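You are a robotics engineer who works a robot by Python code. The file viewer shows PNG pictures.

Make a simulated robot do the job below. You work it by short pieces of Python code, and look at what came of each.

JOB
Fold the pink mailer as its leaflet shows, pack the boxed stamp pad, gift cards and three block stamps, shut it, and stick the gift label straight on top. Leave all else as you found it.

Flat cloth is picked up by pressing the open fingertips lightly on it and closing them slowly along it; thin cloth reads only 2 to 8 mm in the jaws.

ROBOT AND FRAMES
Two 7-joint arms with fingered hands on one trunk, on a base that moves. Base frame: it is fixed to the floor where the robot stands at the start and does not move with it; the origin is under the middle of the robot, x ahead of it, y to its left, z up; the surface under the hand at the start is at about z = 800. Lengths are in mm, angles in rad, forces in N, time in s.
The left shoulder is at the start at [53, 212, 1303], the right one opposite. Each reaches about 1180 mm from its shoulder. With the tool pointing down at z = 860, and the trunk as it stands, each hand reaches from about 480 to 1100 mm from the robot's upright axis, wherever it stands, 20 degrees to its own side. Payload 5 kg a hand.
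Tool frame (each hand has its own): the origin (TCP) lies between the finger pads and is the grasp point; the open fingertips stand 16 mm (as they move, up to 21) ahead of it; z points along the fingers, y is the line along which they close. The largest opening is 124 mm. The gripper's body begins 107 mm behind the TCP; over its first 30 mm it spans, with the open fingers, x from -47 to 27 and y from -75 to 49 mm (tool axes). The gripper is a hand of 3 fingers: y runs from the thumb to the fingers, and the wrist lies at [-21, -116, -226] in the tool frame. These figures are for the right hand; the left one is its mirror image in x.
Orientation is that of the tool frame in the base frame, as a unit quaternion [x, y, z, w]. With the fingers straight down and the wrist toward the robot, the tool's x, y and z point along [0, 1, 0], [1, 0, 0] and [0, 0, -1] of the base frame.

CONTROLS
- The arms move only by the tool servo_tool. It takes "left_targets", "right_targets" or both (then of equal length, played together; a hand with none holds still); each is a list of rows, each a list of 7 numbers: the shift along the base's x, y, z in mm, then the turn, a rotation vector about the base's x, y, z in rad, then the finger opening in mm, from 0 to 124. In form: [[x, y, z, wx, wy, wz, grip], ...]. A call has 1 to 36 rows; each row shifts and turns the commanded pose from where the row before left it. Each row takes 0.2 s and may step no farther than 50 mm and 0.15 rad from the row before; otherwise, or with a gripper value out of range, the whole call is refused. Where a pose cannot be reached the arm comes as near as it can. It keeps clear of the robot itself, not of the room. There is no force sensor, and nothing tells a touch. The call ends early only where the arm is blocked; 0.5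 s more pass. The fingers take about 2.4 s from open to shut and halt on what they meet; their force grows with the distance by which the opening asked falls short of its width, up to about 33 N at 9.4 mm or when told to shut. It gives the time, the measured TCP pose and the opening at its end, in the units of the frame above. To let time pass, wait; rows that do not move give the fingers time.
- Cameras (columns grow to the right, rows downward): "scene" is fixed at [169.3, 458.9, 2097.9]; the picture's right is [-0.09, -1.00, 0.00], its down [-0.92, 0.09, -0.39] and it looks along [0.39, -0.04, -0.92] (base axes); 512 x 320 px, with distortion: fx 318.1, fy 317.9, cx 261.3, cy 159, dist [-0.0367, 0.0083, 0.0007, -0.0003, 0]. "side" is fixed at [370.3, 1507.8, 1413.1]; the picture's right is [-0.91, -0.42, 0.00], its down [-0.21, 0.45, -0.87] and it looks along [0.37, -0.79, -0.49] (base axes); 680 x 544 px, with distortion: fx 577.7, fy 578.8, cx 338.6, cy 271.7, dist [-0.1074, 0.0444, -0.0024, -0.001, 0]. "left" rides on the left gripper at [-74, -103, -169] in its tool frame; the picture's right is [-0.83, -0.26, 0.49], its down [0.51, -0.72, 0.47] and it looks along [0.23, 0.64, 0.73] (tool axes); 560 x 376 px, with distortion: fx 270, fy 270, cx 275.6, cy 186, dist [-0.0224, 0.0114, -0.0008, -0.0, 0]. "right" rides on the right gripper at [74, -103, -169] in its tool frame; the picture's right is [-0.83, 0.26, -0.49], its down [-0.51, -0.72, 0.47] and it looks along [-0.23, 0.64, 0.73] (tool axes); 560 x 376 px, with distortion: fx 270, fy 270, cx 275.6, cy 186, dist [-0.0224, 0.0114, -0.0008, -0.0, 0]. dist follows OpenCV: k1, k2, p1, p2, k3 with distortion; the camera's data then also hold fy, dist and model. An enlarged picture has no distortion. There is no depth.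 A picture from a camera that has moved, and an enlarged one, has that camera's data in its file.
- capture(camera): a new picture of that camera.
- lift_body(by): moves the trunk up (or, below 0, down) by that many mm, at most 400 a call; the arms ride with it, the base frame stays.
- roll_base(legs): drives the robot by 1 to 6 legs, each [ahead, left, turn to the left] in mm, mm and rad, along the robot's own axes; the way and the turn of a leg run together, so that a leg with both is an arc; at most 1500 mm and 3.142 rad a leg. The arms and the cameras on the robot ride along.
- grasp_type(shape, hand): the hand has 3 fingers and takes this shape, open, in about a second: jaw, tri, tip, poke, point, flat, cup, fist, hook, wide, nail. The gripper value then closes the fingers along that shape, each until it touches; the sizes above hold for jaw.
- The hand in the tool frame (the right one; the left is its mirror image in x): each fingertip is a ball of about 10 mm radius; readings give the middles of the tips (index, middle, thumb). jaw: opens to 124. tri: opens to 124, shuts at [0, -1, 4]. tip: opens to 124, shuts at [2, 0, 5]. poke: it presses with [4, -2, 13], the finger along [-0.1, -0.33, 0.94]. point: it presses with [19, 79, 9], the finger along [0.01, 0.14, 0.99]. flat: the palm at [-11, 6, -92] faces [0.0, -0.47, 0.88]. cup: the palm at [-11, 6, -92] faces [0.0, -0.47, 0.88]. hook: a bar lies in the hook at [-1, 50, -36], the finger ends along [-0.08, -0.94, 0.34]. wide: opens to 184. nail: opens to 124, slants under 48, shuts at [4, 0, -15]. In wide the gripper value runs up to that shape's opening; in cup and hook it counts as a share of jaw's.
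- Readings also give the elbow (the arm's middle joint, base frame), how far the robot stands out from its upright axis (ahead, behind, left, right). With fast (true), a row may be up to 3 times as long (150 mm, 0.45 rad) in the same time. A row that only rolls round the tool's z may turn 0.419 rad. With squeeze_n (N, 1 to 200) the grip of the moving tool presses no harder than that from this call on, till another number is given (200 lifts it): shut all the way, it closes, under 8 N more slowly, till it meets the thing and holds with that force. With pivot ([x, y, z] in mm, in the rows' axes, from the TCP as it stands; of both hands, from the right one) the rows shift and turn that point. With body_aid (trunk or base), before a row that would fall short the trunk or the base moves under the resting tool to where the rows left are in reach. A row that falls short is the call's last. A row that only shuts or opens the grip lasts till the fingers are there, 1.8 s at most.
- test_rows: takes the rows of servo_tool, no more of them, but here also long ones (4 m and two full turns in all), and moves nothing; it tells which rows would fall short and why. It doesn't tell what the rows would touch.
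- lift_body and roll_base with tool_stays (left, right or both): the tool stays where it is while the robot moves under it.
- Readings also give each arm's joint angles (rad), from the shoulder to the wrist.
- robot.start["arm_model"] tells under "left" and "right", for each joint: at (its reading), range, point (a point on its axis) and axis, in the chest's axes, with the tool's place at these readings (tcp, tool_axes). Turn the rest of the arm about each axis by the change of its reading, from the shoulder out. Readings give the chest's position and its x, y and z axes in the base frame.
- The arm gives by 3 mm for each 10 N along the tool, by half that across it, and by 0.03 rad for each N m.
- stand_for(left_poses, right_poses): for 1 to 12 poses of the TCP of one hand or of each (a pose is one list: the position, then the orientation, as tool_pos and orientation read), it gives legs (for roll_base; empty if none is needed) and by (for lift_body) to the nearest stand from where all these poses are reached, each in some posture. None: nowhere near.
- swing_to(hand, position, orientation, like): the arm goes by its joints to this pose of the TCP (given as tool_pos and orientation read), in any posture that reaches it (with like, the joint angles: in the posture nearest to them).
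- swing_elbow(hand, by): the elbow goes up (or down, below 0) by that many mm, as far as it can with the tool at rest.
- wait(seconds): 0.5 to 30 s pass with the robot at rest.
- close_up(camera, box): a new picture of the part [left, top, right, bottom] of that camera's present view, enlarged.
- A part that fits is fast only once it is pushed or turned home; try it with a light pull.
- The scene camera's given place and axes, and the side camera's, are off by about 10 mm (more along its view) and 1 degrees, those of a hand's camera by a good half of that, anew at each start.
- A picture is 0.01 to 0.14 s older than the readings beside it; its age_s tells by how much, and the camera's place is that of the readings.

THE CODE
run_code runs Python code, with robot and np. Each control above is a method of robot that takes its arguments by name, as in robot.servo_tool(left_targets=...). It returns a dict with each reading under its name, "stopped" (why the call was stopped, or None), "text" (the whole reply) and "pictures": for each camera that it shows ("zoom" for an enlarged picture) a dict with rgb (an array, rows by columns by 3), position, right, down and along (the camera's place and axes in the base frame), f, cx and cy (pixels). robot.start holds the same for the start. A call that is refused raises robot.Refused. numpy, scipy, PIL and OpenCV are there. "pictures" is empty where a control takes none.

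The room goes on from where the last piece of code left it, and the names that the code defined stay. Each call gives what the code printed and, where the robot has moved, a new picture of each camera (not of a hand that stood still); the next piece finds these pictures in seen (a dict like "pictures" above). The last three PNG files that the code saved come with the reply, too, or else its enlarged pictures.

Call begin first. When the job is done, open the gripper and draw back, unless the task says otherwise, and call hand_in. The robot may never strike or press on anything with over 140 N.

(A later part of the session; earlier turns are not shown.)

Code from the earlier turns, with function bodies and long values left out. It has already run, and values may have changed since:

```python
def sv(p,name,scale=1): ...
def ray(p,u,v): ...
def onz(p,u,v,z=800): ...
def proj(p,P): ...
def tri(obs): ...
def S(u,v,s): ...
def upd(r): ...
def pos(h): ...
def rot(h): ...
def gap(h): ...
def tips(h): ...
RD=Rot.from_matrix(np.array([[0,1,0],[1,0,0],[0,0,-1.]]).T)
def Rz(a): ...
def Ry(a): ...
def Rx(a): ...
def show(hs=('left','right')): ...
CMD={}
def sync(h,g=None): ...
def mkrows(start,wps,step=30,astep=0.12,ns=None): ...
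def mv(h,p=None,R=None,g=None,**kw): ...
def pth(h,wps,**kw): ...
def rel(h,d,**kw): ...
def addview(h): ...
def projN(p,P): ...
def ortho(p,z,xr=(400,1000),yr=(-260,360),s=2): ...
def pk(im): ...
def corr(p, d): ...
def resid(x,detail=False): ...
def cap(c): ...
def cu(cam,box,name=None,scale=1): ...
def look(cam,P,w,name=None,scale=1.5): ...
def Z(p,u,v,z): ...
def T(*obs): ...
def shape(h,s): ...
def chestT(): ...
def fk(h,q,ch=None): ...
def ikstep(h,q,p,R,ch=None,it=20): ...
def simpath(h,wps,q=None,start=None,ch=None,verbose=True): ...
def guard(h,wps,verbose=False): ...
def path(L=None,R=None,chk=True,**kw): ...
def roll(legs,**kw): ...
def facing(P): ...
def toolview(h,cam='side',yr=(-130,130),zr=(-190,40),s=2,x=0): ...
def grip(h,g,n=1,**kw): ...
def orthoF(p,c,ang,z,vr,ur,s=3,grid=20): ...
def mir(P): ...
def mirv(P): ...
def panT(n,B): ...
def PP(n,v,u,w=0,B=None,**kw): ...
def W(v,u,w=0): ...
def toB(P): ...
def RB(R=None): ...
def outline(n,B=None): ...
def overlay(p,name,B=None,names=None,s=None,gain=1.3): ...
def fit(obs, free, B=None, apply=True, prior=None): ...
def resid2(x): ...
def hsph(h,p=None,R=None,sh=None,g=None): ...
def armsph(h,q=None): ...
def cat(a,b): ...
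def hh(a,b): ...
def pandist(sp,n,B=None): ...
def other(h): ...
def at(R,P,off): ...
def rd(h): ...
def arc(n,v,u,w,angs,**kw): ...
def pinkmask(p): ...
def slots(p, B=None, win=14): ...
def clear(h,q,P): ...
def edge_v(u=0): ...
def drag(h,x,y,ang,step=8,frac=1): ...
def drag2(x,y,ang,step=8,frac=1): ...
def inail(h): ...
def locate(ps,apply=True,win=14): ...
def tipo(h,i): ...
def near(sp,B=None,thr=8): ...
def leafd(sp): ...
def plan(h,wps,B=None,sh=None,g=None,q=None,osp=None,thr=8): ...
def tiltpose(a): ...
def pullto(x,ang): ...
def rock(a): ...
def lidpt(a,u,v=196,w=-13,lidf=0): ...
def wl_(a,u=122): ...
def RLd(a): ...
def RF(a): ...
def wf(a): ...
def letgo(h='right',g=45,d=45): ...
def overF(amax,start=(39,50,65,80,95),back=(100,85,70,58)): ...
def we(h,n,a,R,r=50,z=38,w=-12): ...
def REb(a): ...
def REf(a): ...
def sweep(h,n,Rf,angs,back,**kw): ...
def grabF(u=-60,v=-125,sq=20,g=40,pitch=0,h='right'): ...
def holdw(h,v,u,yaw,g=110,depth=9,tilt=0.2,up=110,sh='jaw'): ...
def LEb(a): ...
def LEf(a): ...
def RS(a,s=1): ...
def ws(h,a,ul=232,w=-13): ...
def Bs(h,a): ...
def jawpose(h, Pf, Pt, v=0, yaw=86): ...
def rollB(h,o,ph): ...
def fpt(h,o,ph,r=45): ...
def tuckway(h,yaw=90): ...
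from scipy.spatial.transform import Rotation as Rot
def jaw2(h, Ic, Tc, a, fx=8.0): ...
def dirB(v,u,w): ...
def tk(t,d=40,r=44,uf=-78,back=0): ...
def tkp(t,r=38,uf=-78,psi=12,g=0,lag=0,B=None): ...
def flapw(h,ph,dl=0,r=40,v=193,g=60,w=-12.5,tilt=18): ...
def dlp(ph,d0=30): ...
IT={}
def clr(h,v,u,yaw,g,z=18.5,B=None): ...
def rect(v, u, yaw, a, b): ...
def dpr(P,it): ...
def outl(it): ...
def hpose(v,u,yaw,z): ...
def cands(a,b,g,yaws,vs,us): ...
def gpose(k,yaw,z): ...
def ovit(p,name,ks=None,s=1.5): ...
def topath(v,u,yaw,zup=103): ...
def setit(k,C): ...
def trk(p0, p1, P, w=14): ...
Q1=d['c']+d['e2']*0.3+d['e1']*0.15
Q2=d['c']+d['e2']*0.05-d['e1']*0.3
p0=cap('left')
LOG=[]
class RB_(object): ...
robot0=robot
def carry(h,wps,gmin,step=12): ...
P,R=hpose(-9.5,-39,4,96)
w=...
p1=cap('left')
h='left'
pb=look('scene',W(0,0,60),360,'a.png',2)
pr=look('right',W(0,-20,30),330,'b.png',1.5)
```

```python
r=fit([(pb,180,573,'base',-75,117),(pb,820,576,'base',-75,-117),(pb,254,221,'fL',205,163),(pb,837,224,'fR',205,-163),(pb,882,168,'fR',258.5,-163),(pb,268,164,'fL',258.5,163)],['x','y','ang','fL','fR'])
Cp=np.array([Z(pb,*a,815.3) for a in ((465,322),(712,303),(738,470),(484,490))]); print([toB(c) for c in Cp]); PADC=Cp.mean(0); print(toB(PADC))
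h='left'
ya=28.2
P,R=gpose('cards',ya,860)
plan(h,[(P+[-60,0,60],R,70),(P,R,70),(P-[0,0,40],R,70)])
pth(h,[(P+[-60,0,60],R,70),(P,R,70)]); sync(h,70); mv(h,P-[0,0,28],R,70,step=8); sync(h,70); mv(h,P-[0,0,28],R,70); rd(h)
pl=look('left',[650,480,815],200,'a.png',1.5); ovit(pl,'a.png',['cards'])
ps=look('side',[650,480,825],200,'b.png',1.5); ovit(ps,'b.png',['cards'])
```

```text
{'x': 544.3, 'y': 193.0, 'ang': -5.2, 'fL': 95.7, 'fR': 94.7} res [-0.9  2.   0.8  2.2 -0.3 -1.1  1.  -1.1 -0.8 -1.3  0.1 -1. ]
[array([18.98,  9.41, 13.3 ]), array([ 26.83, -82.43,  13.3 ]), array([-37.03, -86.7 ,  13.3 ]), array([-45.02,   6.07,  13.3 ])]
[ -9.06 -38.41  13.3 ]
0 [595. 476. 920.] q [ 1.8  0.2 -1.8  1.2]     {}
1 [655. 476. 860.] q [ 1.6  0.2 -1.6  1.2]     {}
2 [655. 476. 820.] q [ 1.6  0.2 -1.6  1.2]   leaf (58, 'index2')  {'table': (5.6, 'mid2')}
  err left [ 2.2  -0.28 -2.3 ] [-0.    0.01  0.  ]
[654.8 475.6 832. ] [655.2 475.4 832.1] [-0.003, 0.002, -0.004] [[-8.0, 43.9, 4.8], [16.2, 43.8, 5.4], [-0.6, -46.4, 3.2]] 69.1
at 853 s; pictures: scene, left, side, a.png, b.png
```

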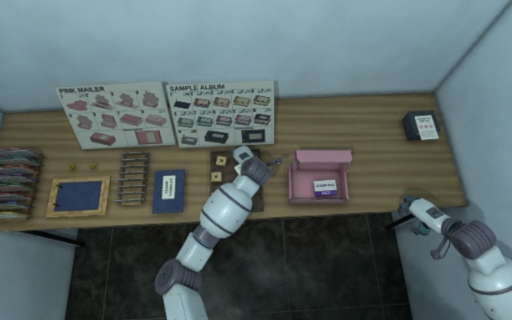

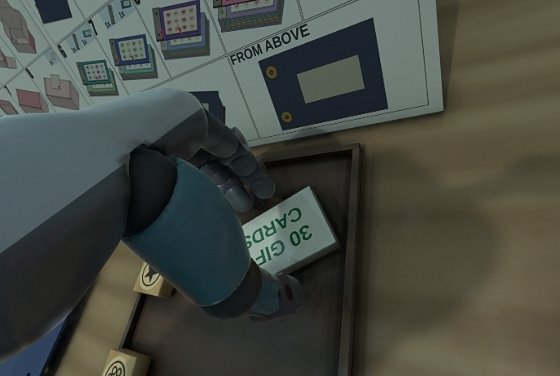

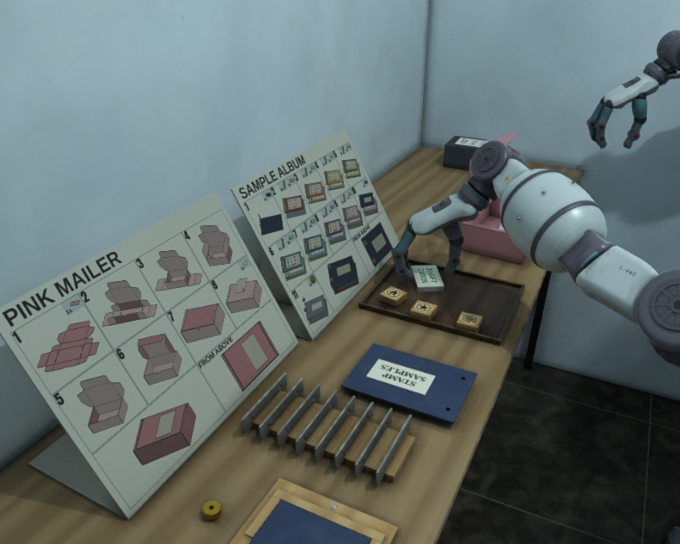

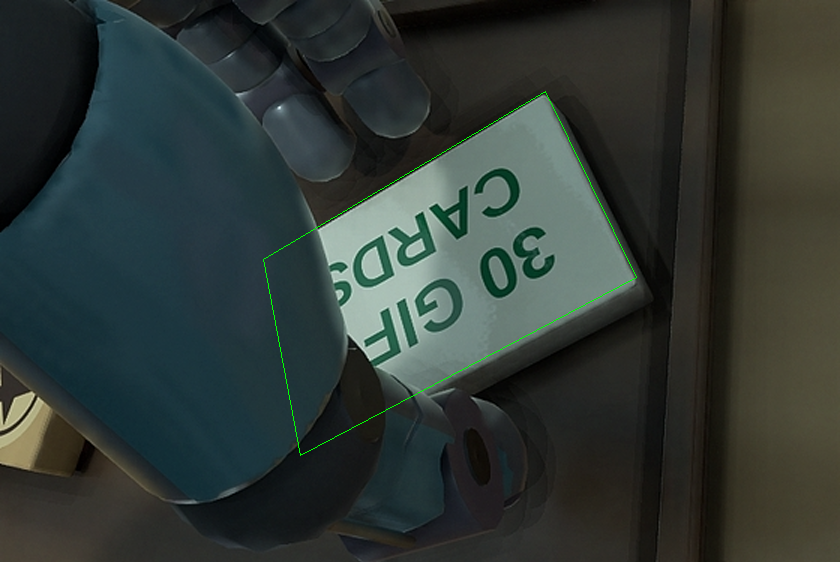

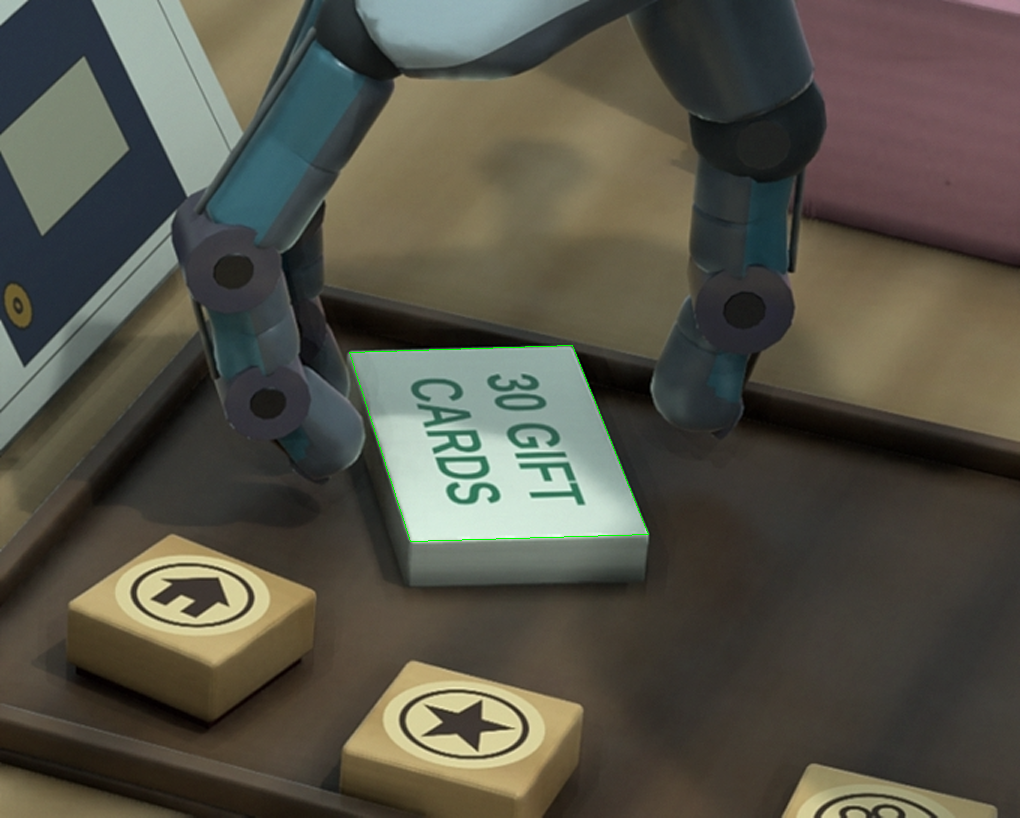

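```python
h='left'
P,R=gpose('cards',ya,819.3)
mv(h,P+[0,0,3],R,62,step=3); mv(h,P,R,62,step=1.5); rd(h)
print(grip(h,55,squeeze_n=20)); print(grip(h,0,2,squeeze_n=7)); print(grip(h,0,2,squeeze_n=7)); rd(h)
d=IT['cards']; Q1=d['c']+d['e1']*0.3+d['e2']*0.2; Q2=d['c']+d['e1']*0.15-d['e2']*0.2
p0=cap('left')
rel(h,[0,0,7],step=2); rd(h); p1=cap('left'); print(trk(p0,p1,Q1),trk(p0,p1,Q2))
for i in range(2):
    upd(robot.wait(seconds=3)); p1=cap('left'); print(gap(h),trk(p0,p1,Q1),trk(p0,p1,Q2))
for i in range(2):
    rel(h,[-18,0,4],step=22); rel(h,[18,0,-4],step=22); p1=cap('left'); print(gap(h),trk(p0,p1,Q1),trk(p0,p1,Q2))
ps=look('side',[650,480,825],160,'b.png',1.5)
```

```text
[654.8 475.6 819.3] [654.6 477.9 820. ] [-0.002, 0.001, -0.004] [[-8.0, 39.3, 4.6], [16.4, 41.0, 5.5], [-0.4, -41.6, 3.4]] 61.7
54.1
49.3
50.3
[654.8 475.6 819.3] [653.8 476.5 820.7] [-0.002, 0.001, -0.004] [[-8.1, 33.7, 5.3], [16.5, 34.9, 6.0], [-0.5, -37.3, 3.5]] 50.3
[654.8 475.6 826.3] [653.6 477.2 827.1] [-0.002, 0.001, -0.004] [[-8.1, 33.7, 5.3], [16.5, 34.9, 6.0], [-0.5, -37.3, 3.5]] 50.3
(0.0, 0.0, 1.0) (0.0, 0.0, 1.0)
50.3 (0.0, 0.0, 1.0) (0.0, 0.0, 1.0)
50.3 (0.0, 0.0, 0.99) (0.0, 0.0, 0.99)
  err left [-2.8   2.02  1.4 ] [-0.   -0.   -0.01]
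  err left [-0.3   1.82  1.8 ] [-0.  0. -0.]
50.3 (0.0, 0.0, 0.99) (0.0, 0.0, 0.99)
  err left [-2.3   1.52  0.  ] [-0.  0. -0.]
50.3 (0.0, 0.0, 0.99) (0.0, 0.0, 0.99)
at 867 s; pictures: scene, left, side, b.png
```

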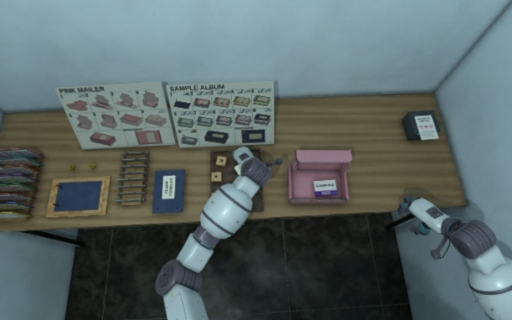

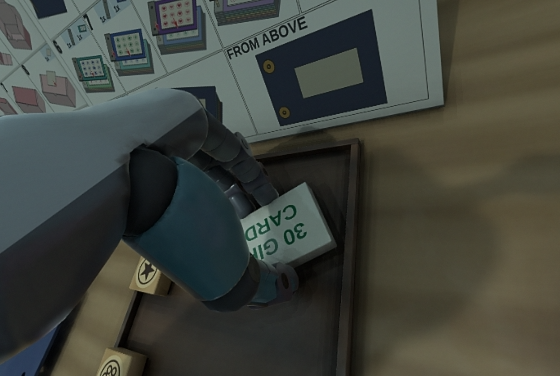

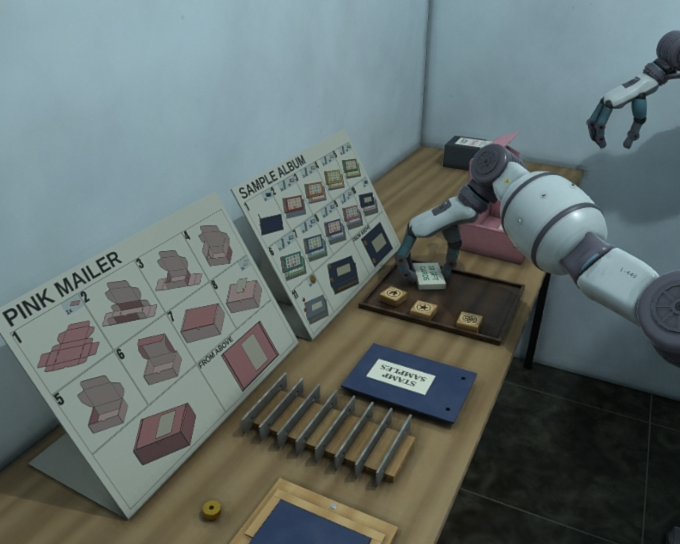

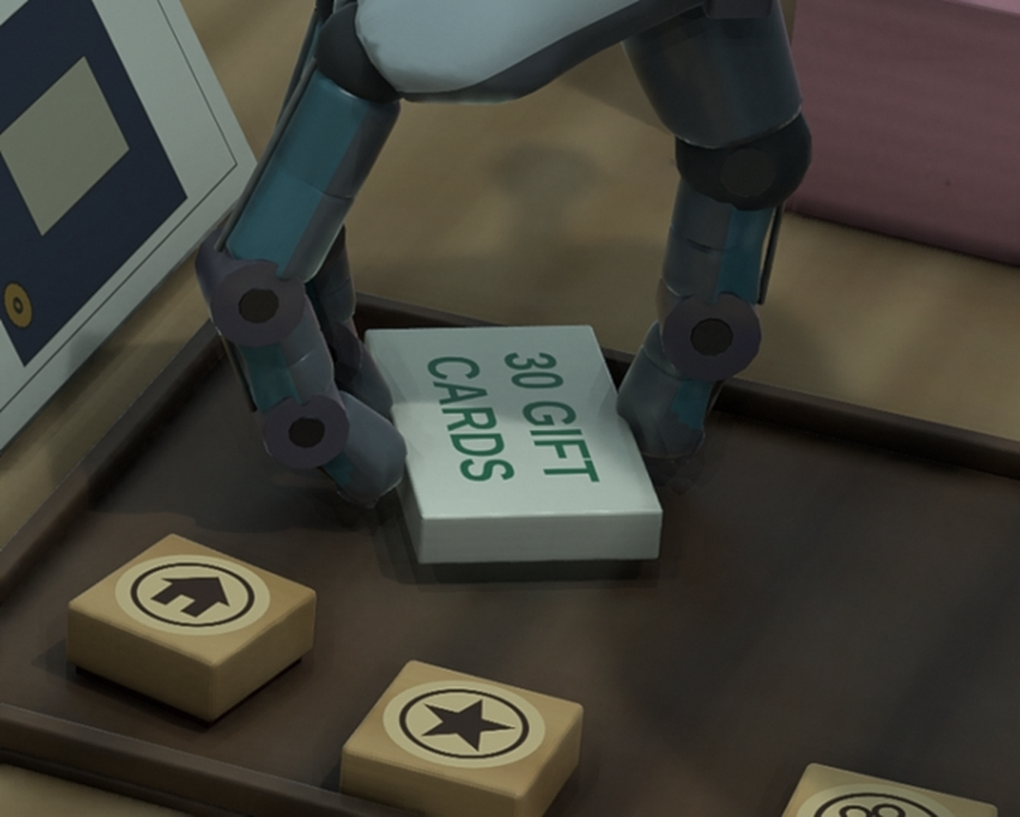

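```python
h='left'
P,R=hpose(-7.5,-38,4.5,96)
w=[(CMD[h][0]*[1,1,0]+[0,0,830],CMD[h][1]),(np.array([560,500,832.]),Rz(5)*RD),(np.array([545,490,842.]),R),(W(-55,215,42),R),(W(-62,200,96),R),(W(-62,60,96),R),(W(-35,-20,96),R),(P-[0,0,4],R)]
plan(h,w,g=52,thr=12)
ok=carry(h,w,42); sync(h,0); rd(h); p1=cap('left'); print(gap(h),trk(p0,p1,Q1),trk(p0,p1,Q2))
if ok:
    carry(h,[hpose(-7.5,-38,4.5,42)],42,step=12); sync(h,0); carry(h,[hpose(-7.5,-38,4.5,30.5)],42,step=3); rd(h)
pr=look('right',W(0,-20,40),300,'b.png',1.5); overlay(pr,'b.png',s=1.5)
```

```text
0 [655. 476. 830.] q [ 1.6  0.2 -1.6  1.2]     {}
1 [560. 500. 832.] q [ 1.9  0.3 -1.4  0.9]     {}
2 [545. 490. 842.] q [ 1.9  0.4 -1.4  0.9]     {}
3 [509. 412. 844.] q [ 2.   0.3 -1.5  1. ]     {}
4 [501. 398. 898.] q [ 2.1  0.3 -1.6  1. ]     {}
5 [488. 258. 898.] q [ 1.9  0.2 -1.7  1. ]     {'fL': (10.4, 'mid0')}
6 [508. 176. 898.] q [ 1.8  0.2 -1.7  1.1]     {}
7 [533. 152. 894.] q [ 1.7  0.2 -1.7  1.1]     {'lid': (7.5, 'mid0')}
LOST 29.5 [559.3 499.9 833.9]
[559.3 499.9 833.9] [559.3 499.9 833.9] [0.0, 0.0, 0.0] [[-7.8, 24.2, 5.1], [16.5, 26.3, 4.9], [-0.3, -24.2, 4.4]] 29.5
29.5 (-13.0, -15.0, 0.3) (-11.25, 10.75, 0.29)
at 871 s; pictures: scene, left, side, b.png
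```

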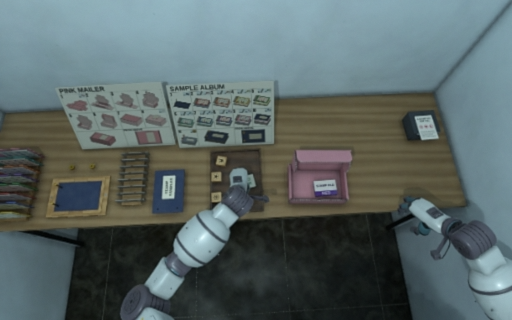

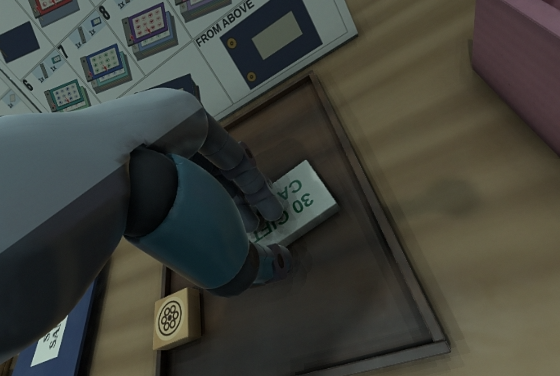

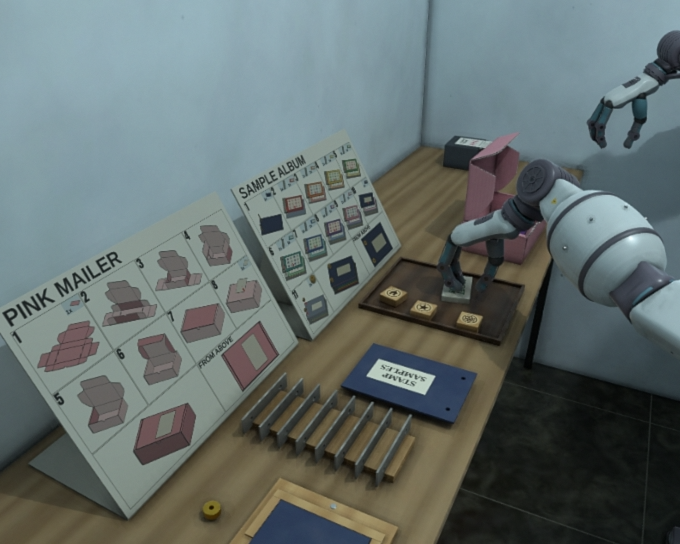

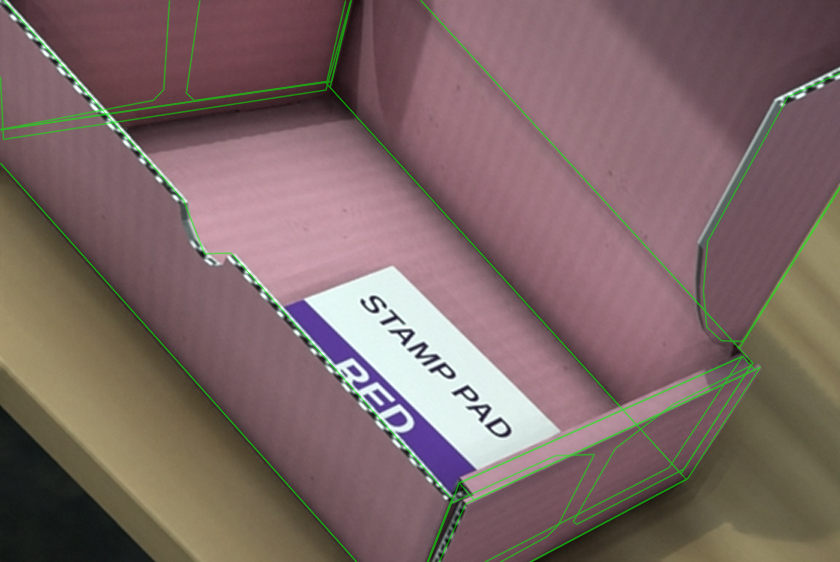

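```python
h='left'
grip(h,66,squeeze_n=20); pth(h,[(np.array([540,520,900.]),None),(np.array([400,720,1000.]),Rz(-30)*RD)]); sync(h)
pi1=look('scene',[580,500,815],260,'b.png',2)
pi2=look('side',[580,500,815],260,'c.png',1.5)
```

```text
at 876 s; pictures: scene, left, side, b.png, c.png
```

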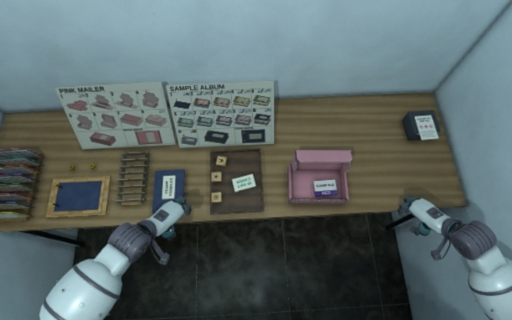

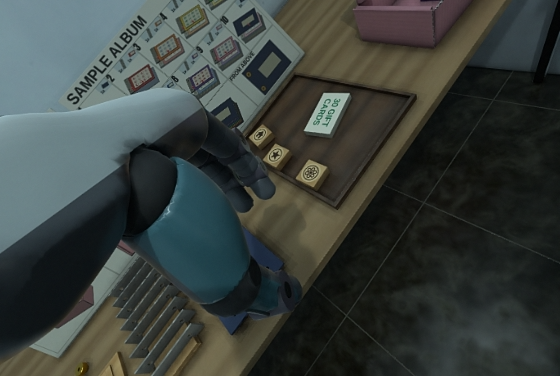

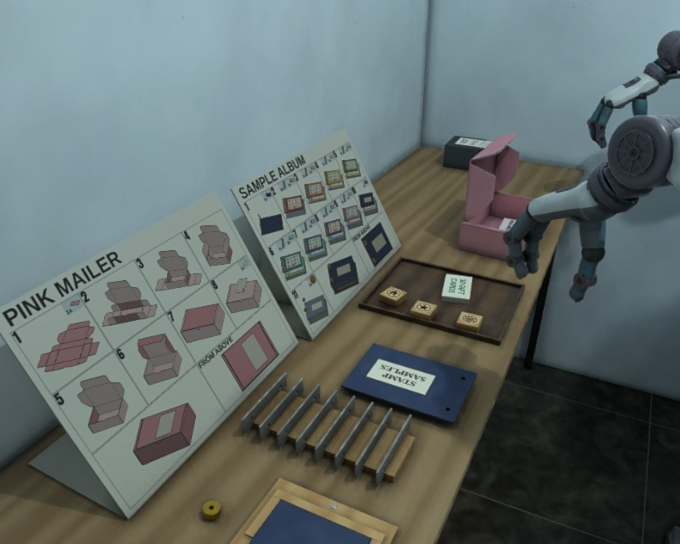

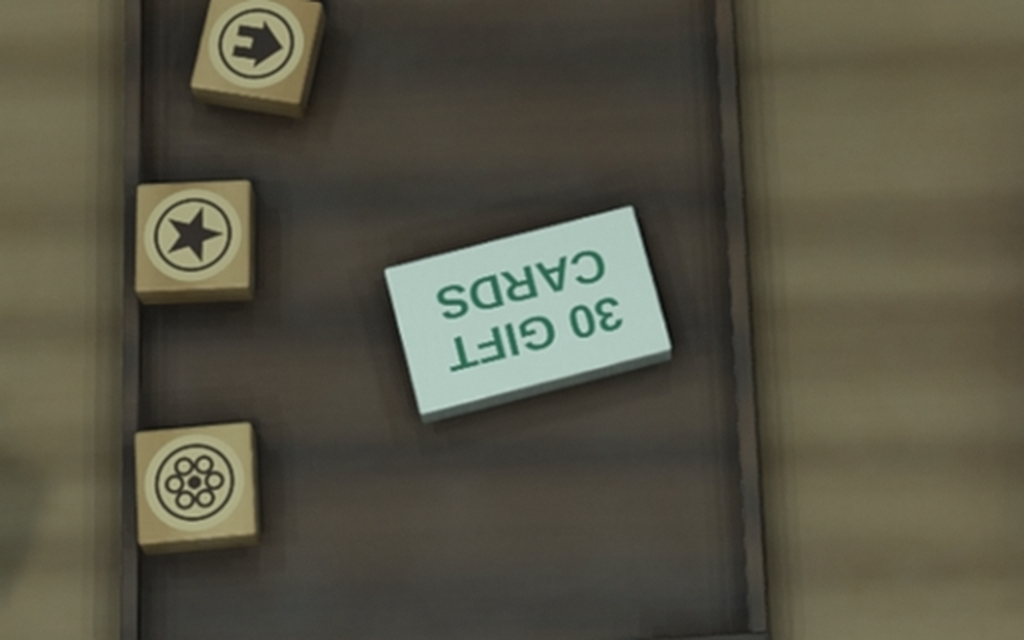

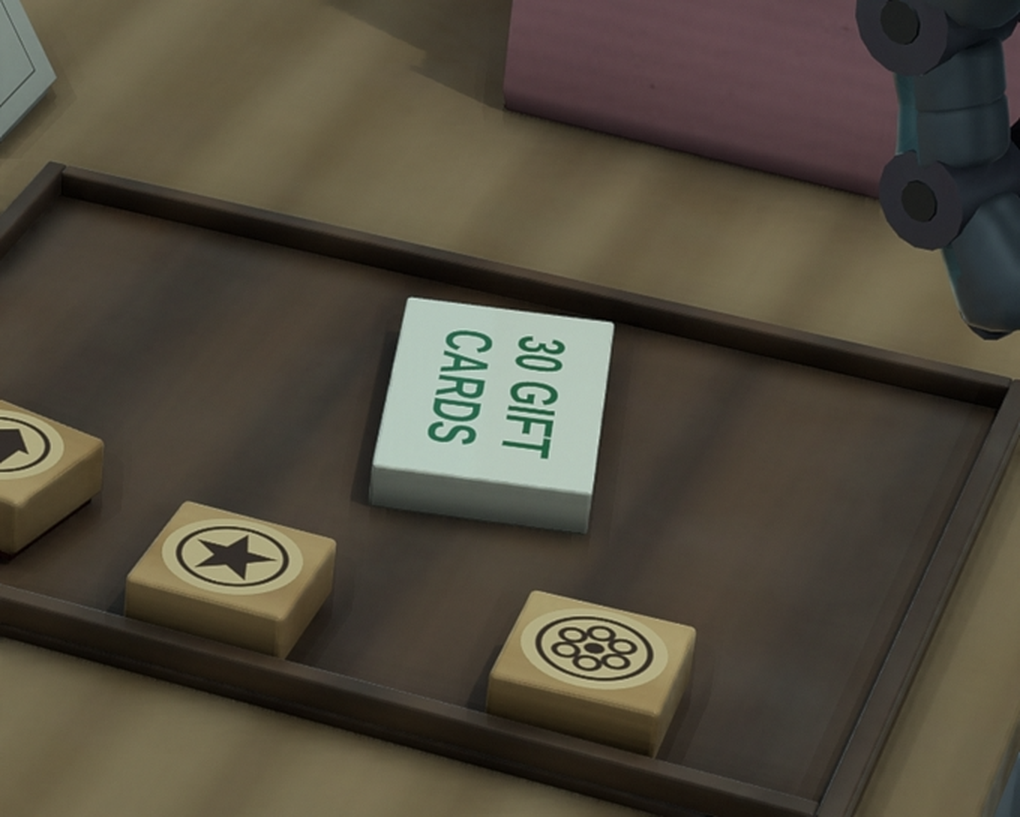

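```python
setit('cards',[T((pi1,*a),(pi2,*b))[0] for a,b in (((384,269),(372,464)),((633,206),(407,297)),((671,349),(614,322)),((421,414),(591,493)))])
ra,rb=Z(pi2,64,168,812),Z(pi2,1008,384,812); print('rim inner',ra,rb,Z(pi1,728,300,812),Z(pi1,744,300,812))
rimy=lambda x: np.interp(x,[rb[0],ra[0]],[rb[1],ra[1]])
h='left'
ya=np.degrees(np.arctan2(IT['cards']['e1'][1],IT['cards']['e1'][0]))+90; print(ya)
def grab(k,ya,w,z=819.3,sq=7):
    P,R=gpose(k,ya,860)
    pth(h,[(P+[0,0,30],R,w+14),(P-[0,0,28],R,w+14)]); sync(h,w+14)
    P,R=gpose(k,ya,z); mv(h,P+[0,0,3],R,w+7,step=4); mv(h,P,R,w+7,step=1.5)
    print(grip(h,w+1,squeeze_n=20),grip(h,0,2,squeeze_n=sq),grip(h,0,1,squeeze_n=sq)); rd(h)
grab('cards',ya,54)
yt=-1.5; Rt=Rz(yt)*RD; xc=582.
c0=np.array([xc,rimy(xc)+52,0]); 
mv(h,c0+[0,0,821.5]-Rt.apply([3.5,0,0]),Rt,step=5,astep=0.05); print(gap(h))
piv=c0+Rt.apply([44.7,0,0])+[0,0,805]
def tiltp(a,dy=0,dz=0):
    Q=Rot.from_rotvec(-np.radians(a)*Rz(yt).apply([1,0,0])); P0=c0+[0,0,821.5]-Rt.apply([3.5,0,0])
    return (piv+Q.apply(P0-piv)+Rz(yt).apply([0,dy,dz]),Q*Rt)
print(tiltp(12))
ok=carry(h,[tiltp(12),tiltp(12,-35),tiltp(7.5,-35,-1.5)],44,step=5); rd(h)
ps=look('side',[580,440,825],200,'b.png',1.5)
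pl=look('left',[580,440,815],200,'a.png',1.5)
```

```text
cards [583.3 493.8 815.5] e1 89.8 -79.7 e2 54.8 -169.8 z [815.7 815.  815.7 815.6]
rim inner [730.35 417.52 812.  ] [463.74 426.69 812.  ] [581.45 423.67 812.  ] [580.97 418.09 812.  ]
10.303036400327471
  err left [-2.17  1.73  1.  ] [ 0.   -0.01 -0.  ]
56.0 51.0 51.0
[584.  490.4 819.3] [582.6 492.3 819.8] [0.005, -0.007, -0.0] [[-9.3, 34.3, 4.9], [16.2, 34.6, 5.1], [0.0, -36.8, 4.8]] 51.0
50.9
(array([582.03, 475.61, 831.16]), Rotation.from_matrix(array([[ 0.03,  1.  , -0.01],
                            [ 0.98, -0.03, -0.21],
                            [-0.21, -0.  , -0.98]])))
  err left [-3.03  1.99  1.54] [ 0. -0. -0.]
  err left [-2.11  1.38  0.24] [ 0. -0.  0.]
[581.1 438.7 826.2] [581.1 440.2 827. ] [0.002, -0.006, 0.002] [[-9.3, 34.3, 4.9], [16.2, 34.6, 5.1], [0.0, -36.8, 4.8]] 50.9
at 889 s; pictures: scene, left, side, b.png, a.png
```

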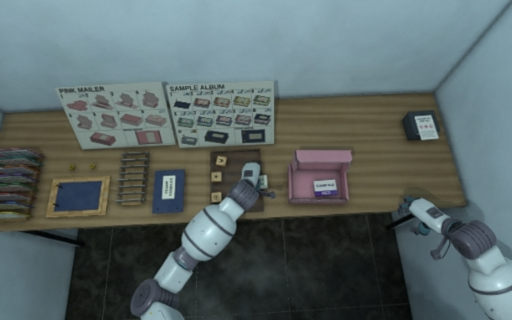

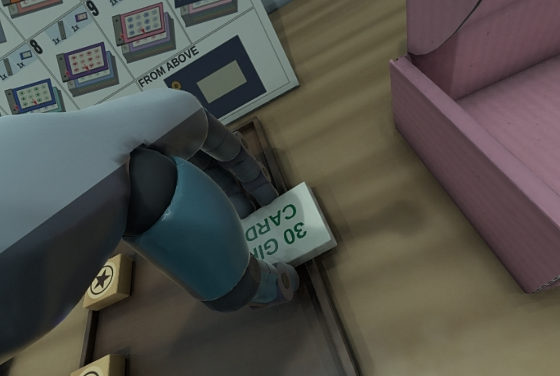

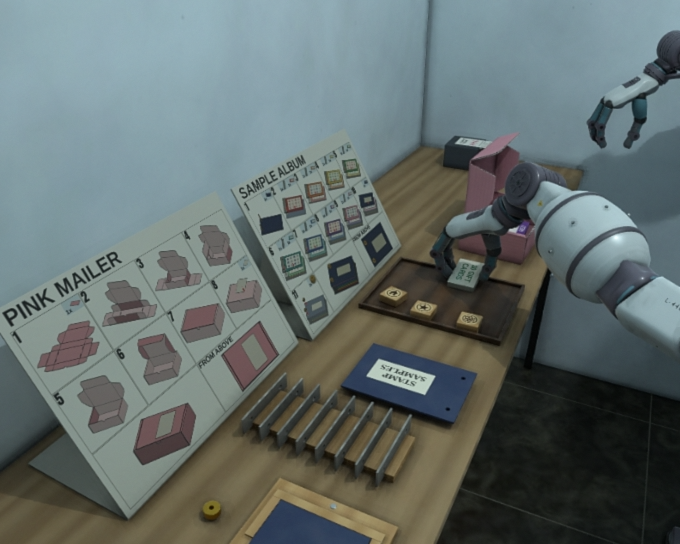

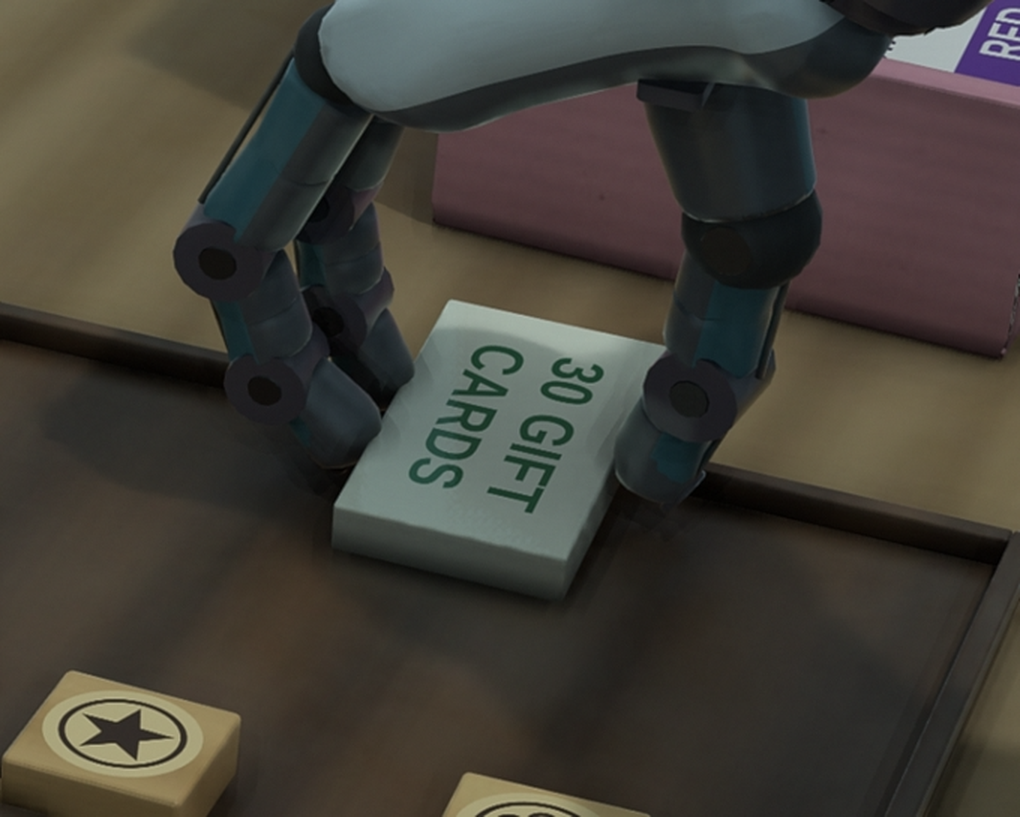

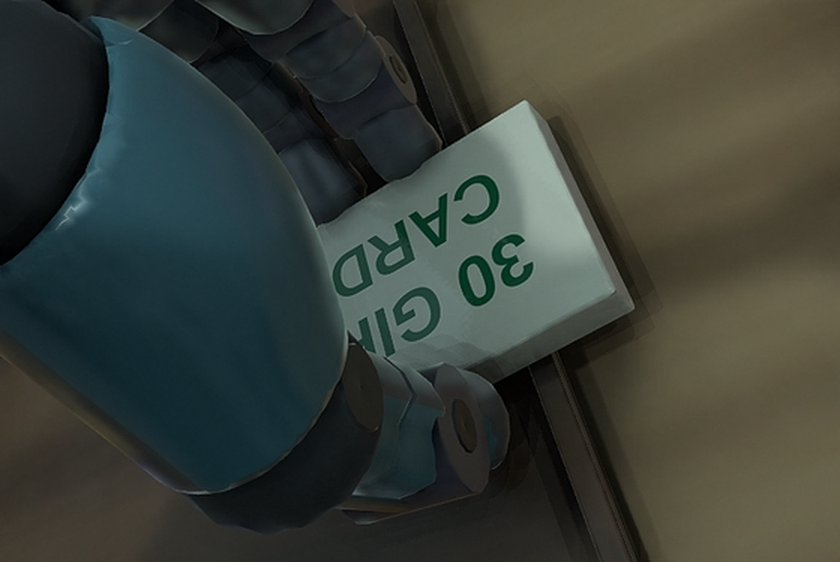

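```python
h='left'
print(grip(h,64,squeeze_n=15))
Pg=np.array([581.3,441.5,824.]); mv(h,Pg,Rt,64,step=3,astep=0.05); sync(h,64); mv(h,Pg-[0,0,4.2],Rt,62,step=1.5); rd(h)
print(grip(h,56,squeeze_n=20),grip(h,0,2,squeeze_n=10),grip(h,0,1,squeeze_n=10)); rd(h)
Q1=np.array([575,415,824.]); Q2=np.array([590,428,823.])
p0=cap('left')
ps=look('side',[580,440,825],200,'c.png',1.2)
rel(h,[0,0,8],step=2); rd(h); p1=cap('left'); print(trk(p0,p1,Q1),trk(p0,p1,Q2))
for i in range(2):
    rel(h,[-30,0,3],step=22); rel(h,[30,0,-3],step=22); p1=cap('left'); print(gap(h),trk(p0,p1,Q1),trk(p0,p1,Q2))
ps=look('side',[580,440,825],200,'b.png',1.5)
```

```text
62.2
[581.3 441.5 819.8] [580.9 441.4 819.6] [-0.0, -0.003, 0.004] [[-9.0, 39.2, 4.7], [16.5, 39.1, 5.0], [-0.2, -41.9, 3.4]] 61.8
51.7 51.4 51.9
[581.3 441.5 819.8] [580.7 441.4 819.4] [0.0, 0.0, 0.001] [[-8.5, 35.0, 5.4], [15.6, 36.9, 3.8], [0.8, -35.6, 2.9]] 51.9
[581.3 441.5 827.8] [583.1 442.8 827.7] [0.001, -0.001, 0.001] [[-8.5, 35.0, 5.4], [15.6, 36.9, 3.8], [0.8, -35.6, 2.9]] 51.9
(0.25, 0.0, 0.99) (0.25, 0.0, 0.99)
51.9 (0.25, 0.0, 0.99) (0.25, 0.0, 0.99)
  err left [-2.   1.6  0.2] [-0. -0.  0.]
51.9 (0.25, 0.0, 0.99) (0.25, 0.0, 0.99)
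at 900 s; pictures: scene, left, side, c.png, b.png
```

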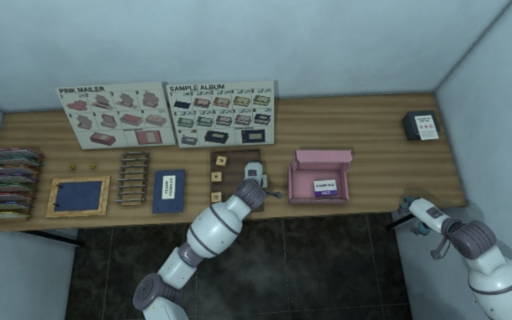

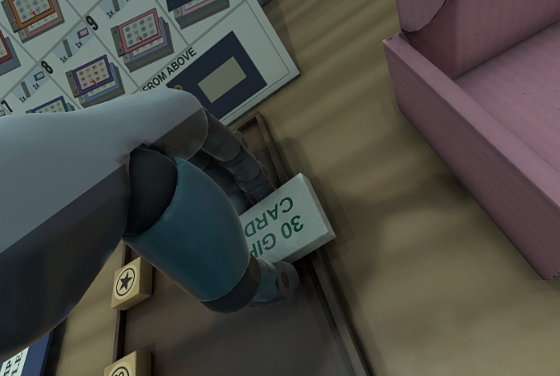

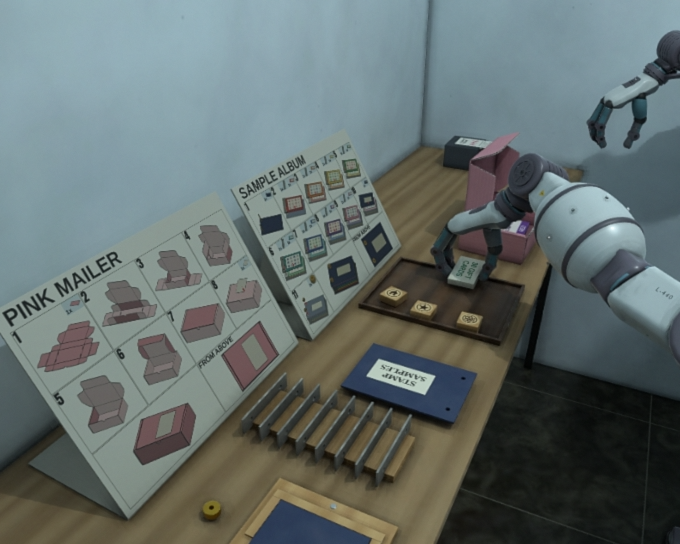

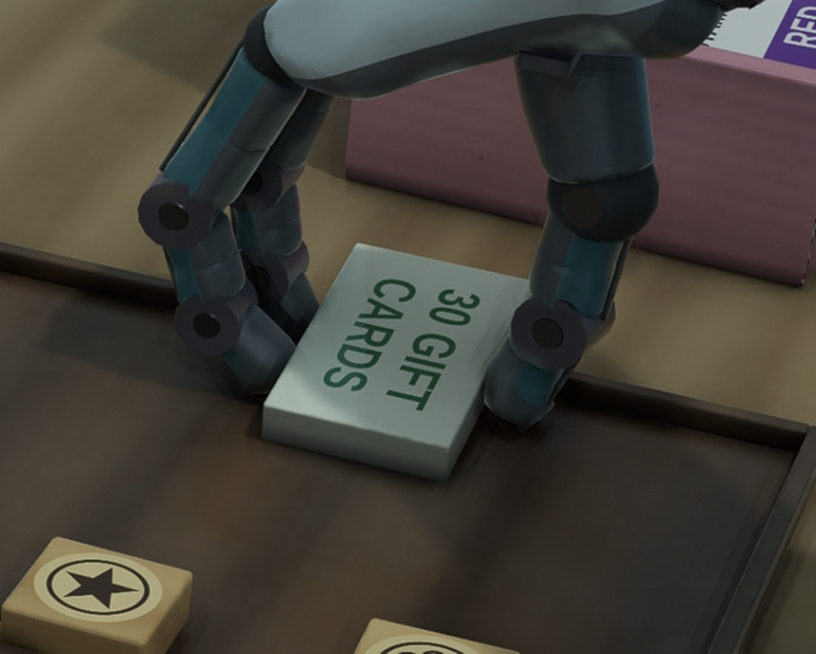

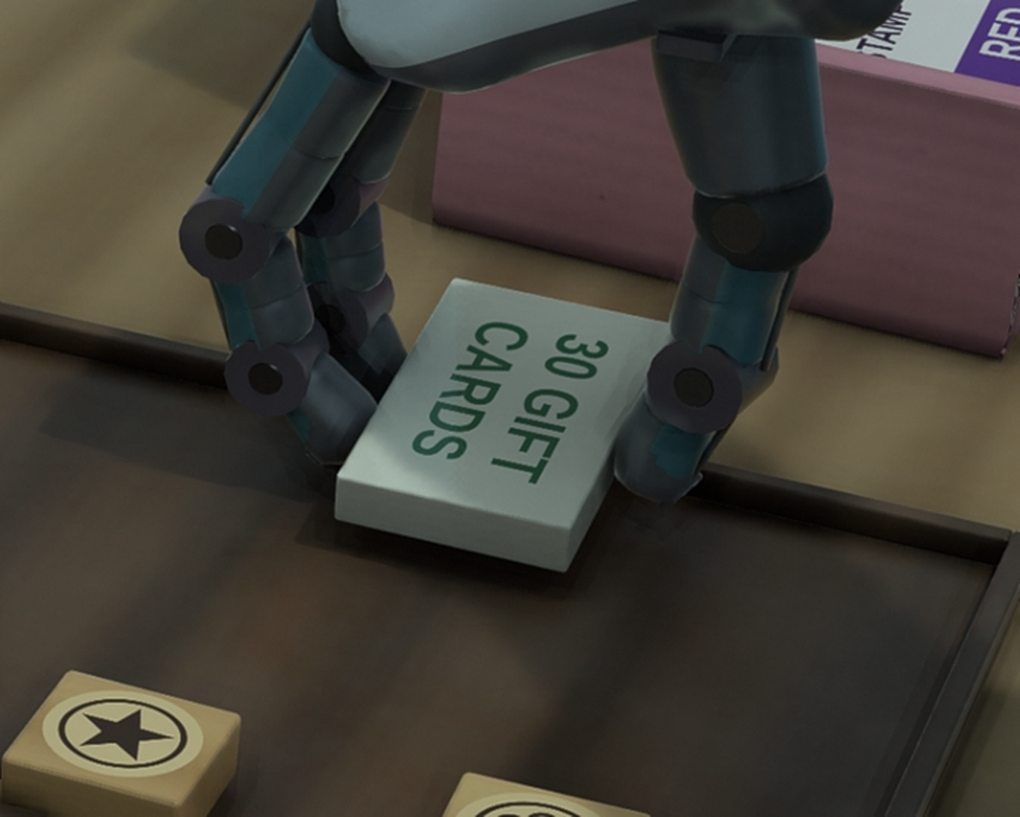

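```python
h='left'
def cpose(v,u,z,roll=7.2,yaw=4.5):
    R=RB(Rz(yaw)*Rot.from_euler('x',roll,degrees=True)*RD); return (W(v,u,z)-R.apply([2,0,10]),R)
R=RB(Rz(4.5)*RD)
w=[(np.array([560,442,840.]),CMD[h][1]),(W(-55,215,42),R),(W(-62,200,96),R),(W(-62,60,96),R),(W(-35,-20,96),R),cpose(-7.5,-38,82)]
plan(h,w+[cpose(-7.5,-38,16)],g=60,thr=12)
ok=carry(h,w,42); sync(h,0); rd(h); p1=cap('left'); print(gap(h),trk(p0,p1,Q1),trk(p0,p1,Q2))
if ok:
    carry(h,[cpose(-7.5,-38,28)],42,step=12); sync(h,0); carry(h,[cpose(-7.5,-38,17)],42,step=3); rd(h)
pr=look('right',W(0,-20,40),300,'b.png',1.5); overlay(pr,'b.png',s=1.5)
pl=look('left',W(-8,-40,20),200,'a.png',1.5)
```

```text
0 [560. 442. 840.] q [ 1.9  0.4 -1.4  0.9]     {}
1 [509. 412. 844.] q [ 2.   0.3 -1.5  1. ]     {}
2 [501. 398. 898.] q [ 2.1  0.3 -1.6  1. ]     {}
3 [488. 258. 898.] q [ 1.9  0.2 -1.7  1.1]     {'fL': (7.9, 'mid0')}
4 [508. 176. 898.] q [ 1.8  0.2 -1.7  1.1]     {}
5 [533. 153. 894.] q [ 1.6  0.1 -1.7  1. ]     {'lid': (3.6, 'mid0')}
6 [533. 153. 828.] q [ 1.5  0.1 -1.6  1.1]     {'base': (10.5, 'index2'), 'F': (9.9, 'thumb1'), 'B': (3.2, 'mid0'), 'lid': (3.1, 'mid0')}
[533.6 152.3 893.6] [533.6 152.3 893.6] [0.0, 0.0, 0.0] [[-8.6, 34.3, 4.8], [17.0, 34.5, 6.3], [-0.5, -36.0, 4.7]] 48.7
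48.7 (-0.25, 0.5, 0.98) (0.0, 0.5, 0.79)
[533.4 152.6 828.7] [534.7 154.1 829.4] [0.0, 0.005, 0.004] [[-8.1, 33.5, 4.9], [17.0, 34.5, 6.3], [-0.5, -36.0, 4.7]] 48.7
at 912 s; pictures: scene, left, side, b.png, a.png
```

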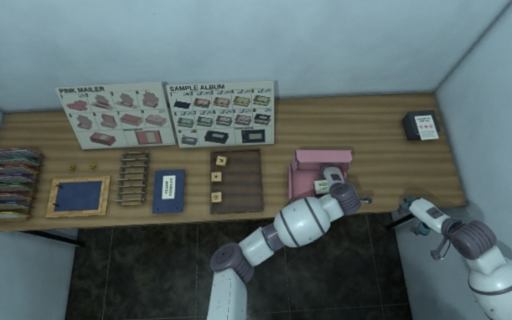

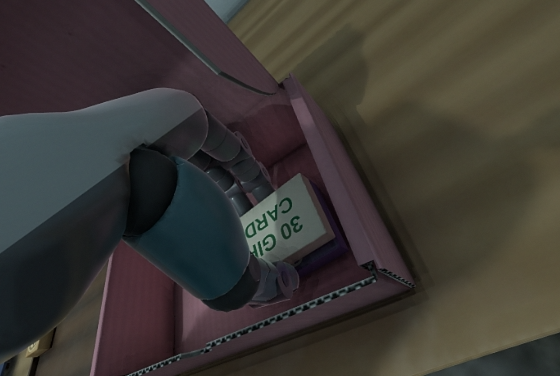

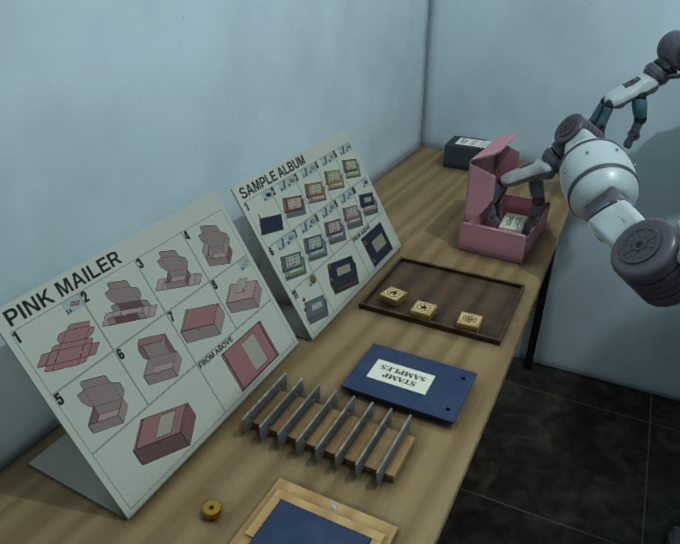

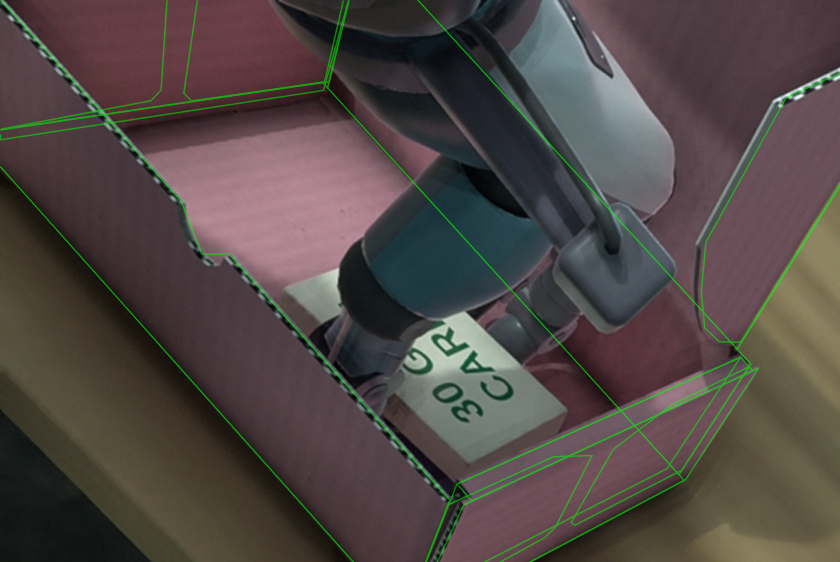

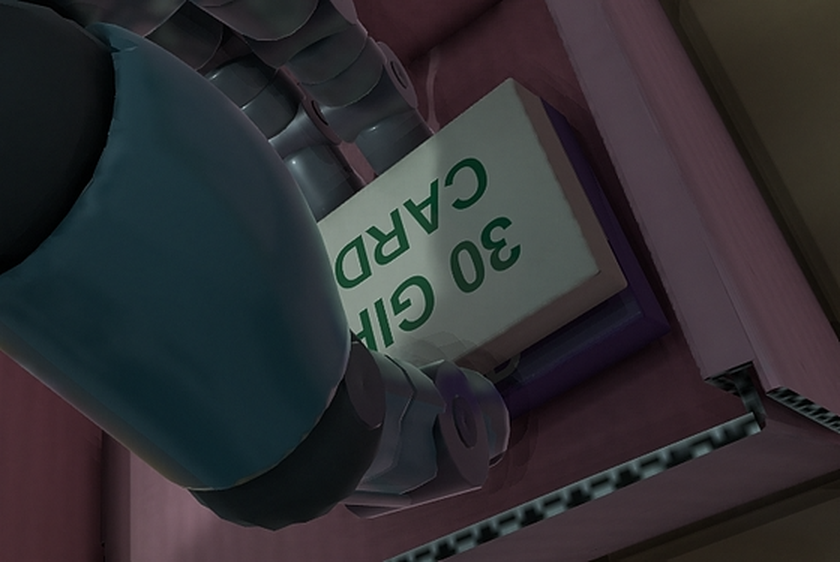

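```python
h='left'
rel(h,[-1,0,-2],step=1); rd(h)
print(grip(h,61,squeeze_n=20))
pth(h,[cpose(-8.5,-38,40)],step=6); pth(h,[cpose(-9,-38,88),hpose(-75,-20,4,115),(W(-90,200,130),Rz(0)*RD)]); sync(h)
pb=look('scene',W(0,0,60),360,'a.png',2); overlay(pb,'a.png',s=2)
pl=look('left',W(0,0,30),300,'b.png',1.5); overlay(pl,'b.png',s=1.5)
```

```text
err left [1.44 1.46 2.33] [-0.    0.    0.01]
[532.4 152.6 826.7] [533.8 154.1 829. ] [-0.001, 0.003, 0.005] [[-8.4, 35.6, 5.0], [16.1, 35.8, 5.5], [0.5, -35.6, 3.3]] 49.9
62.2
  err left [-1.12  1.93  2.2 ] [-0.01  0.    0.  ]
at 919 s; pictures: scene, left, side, a.png, b.png
```

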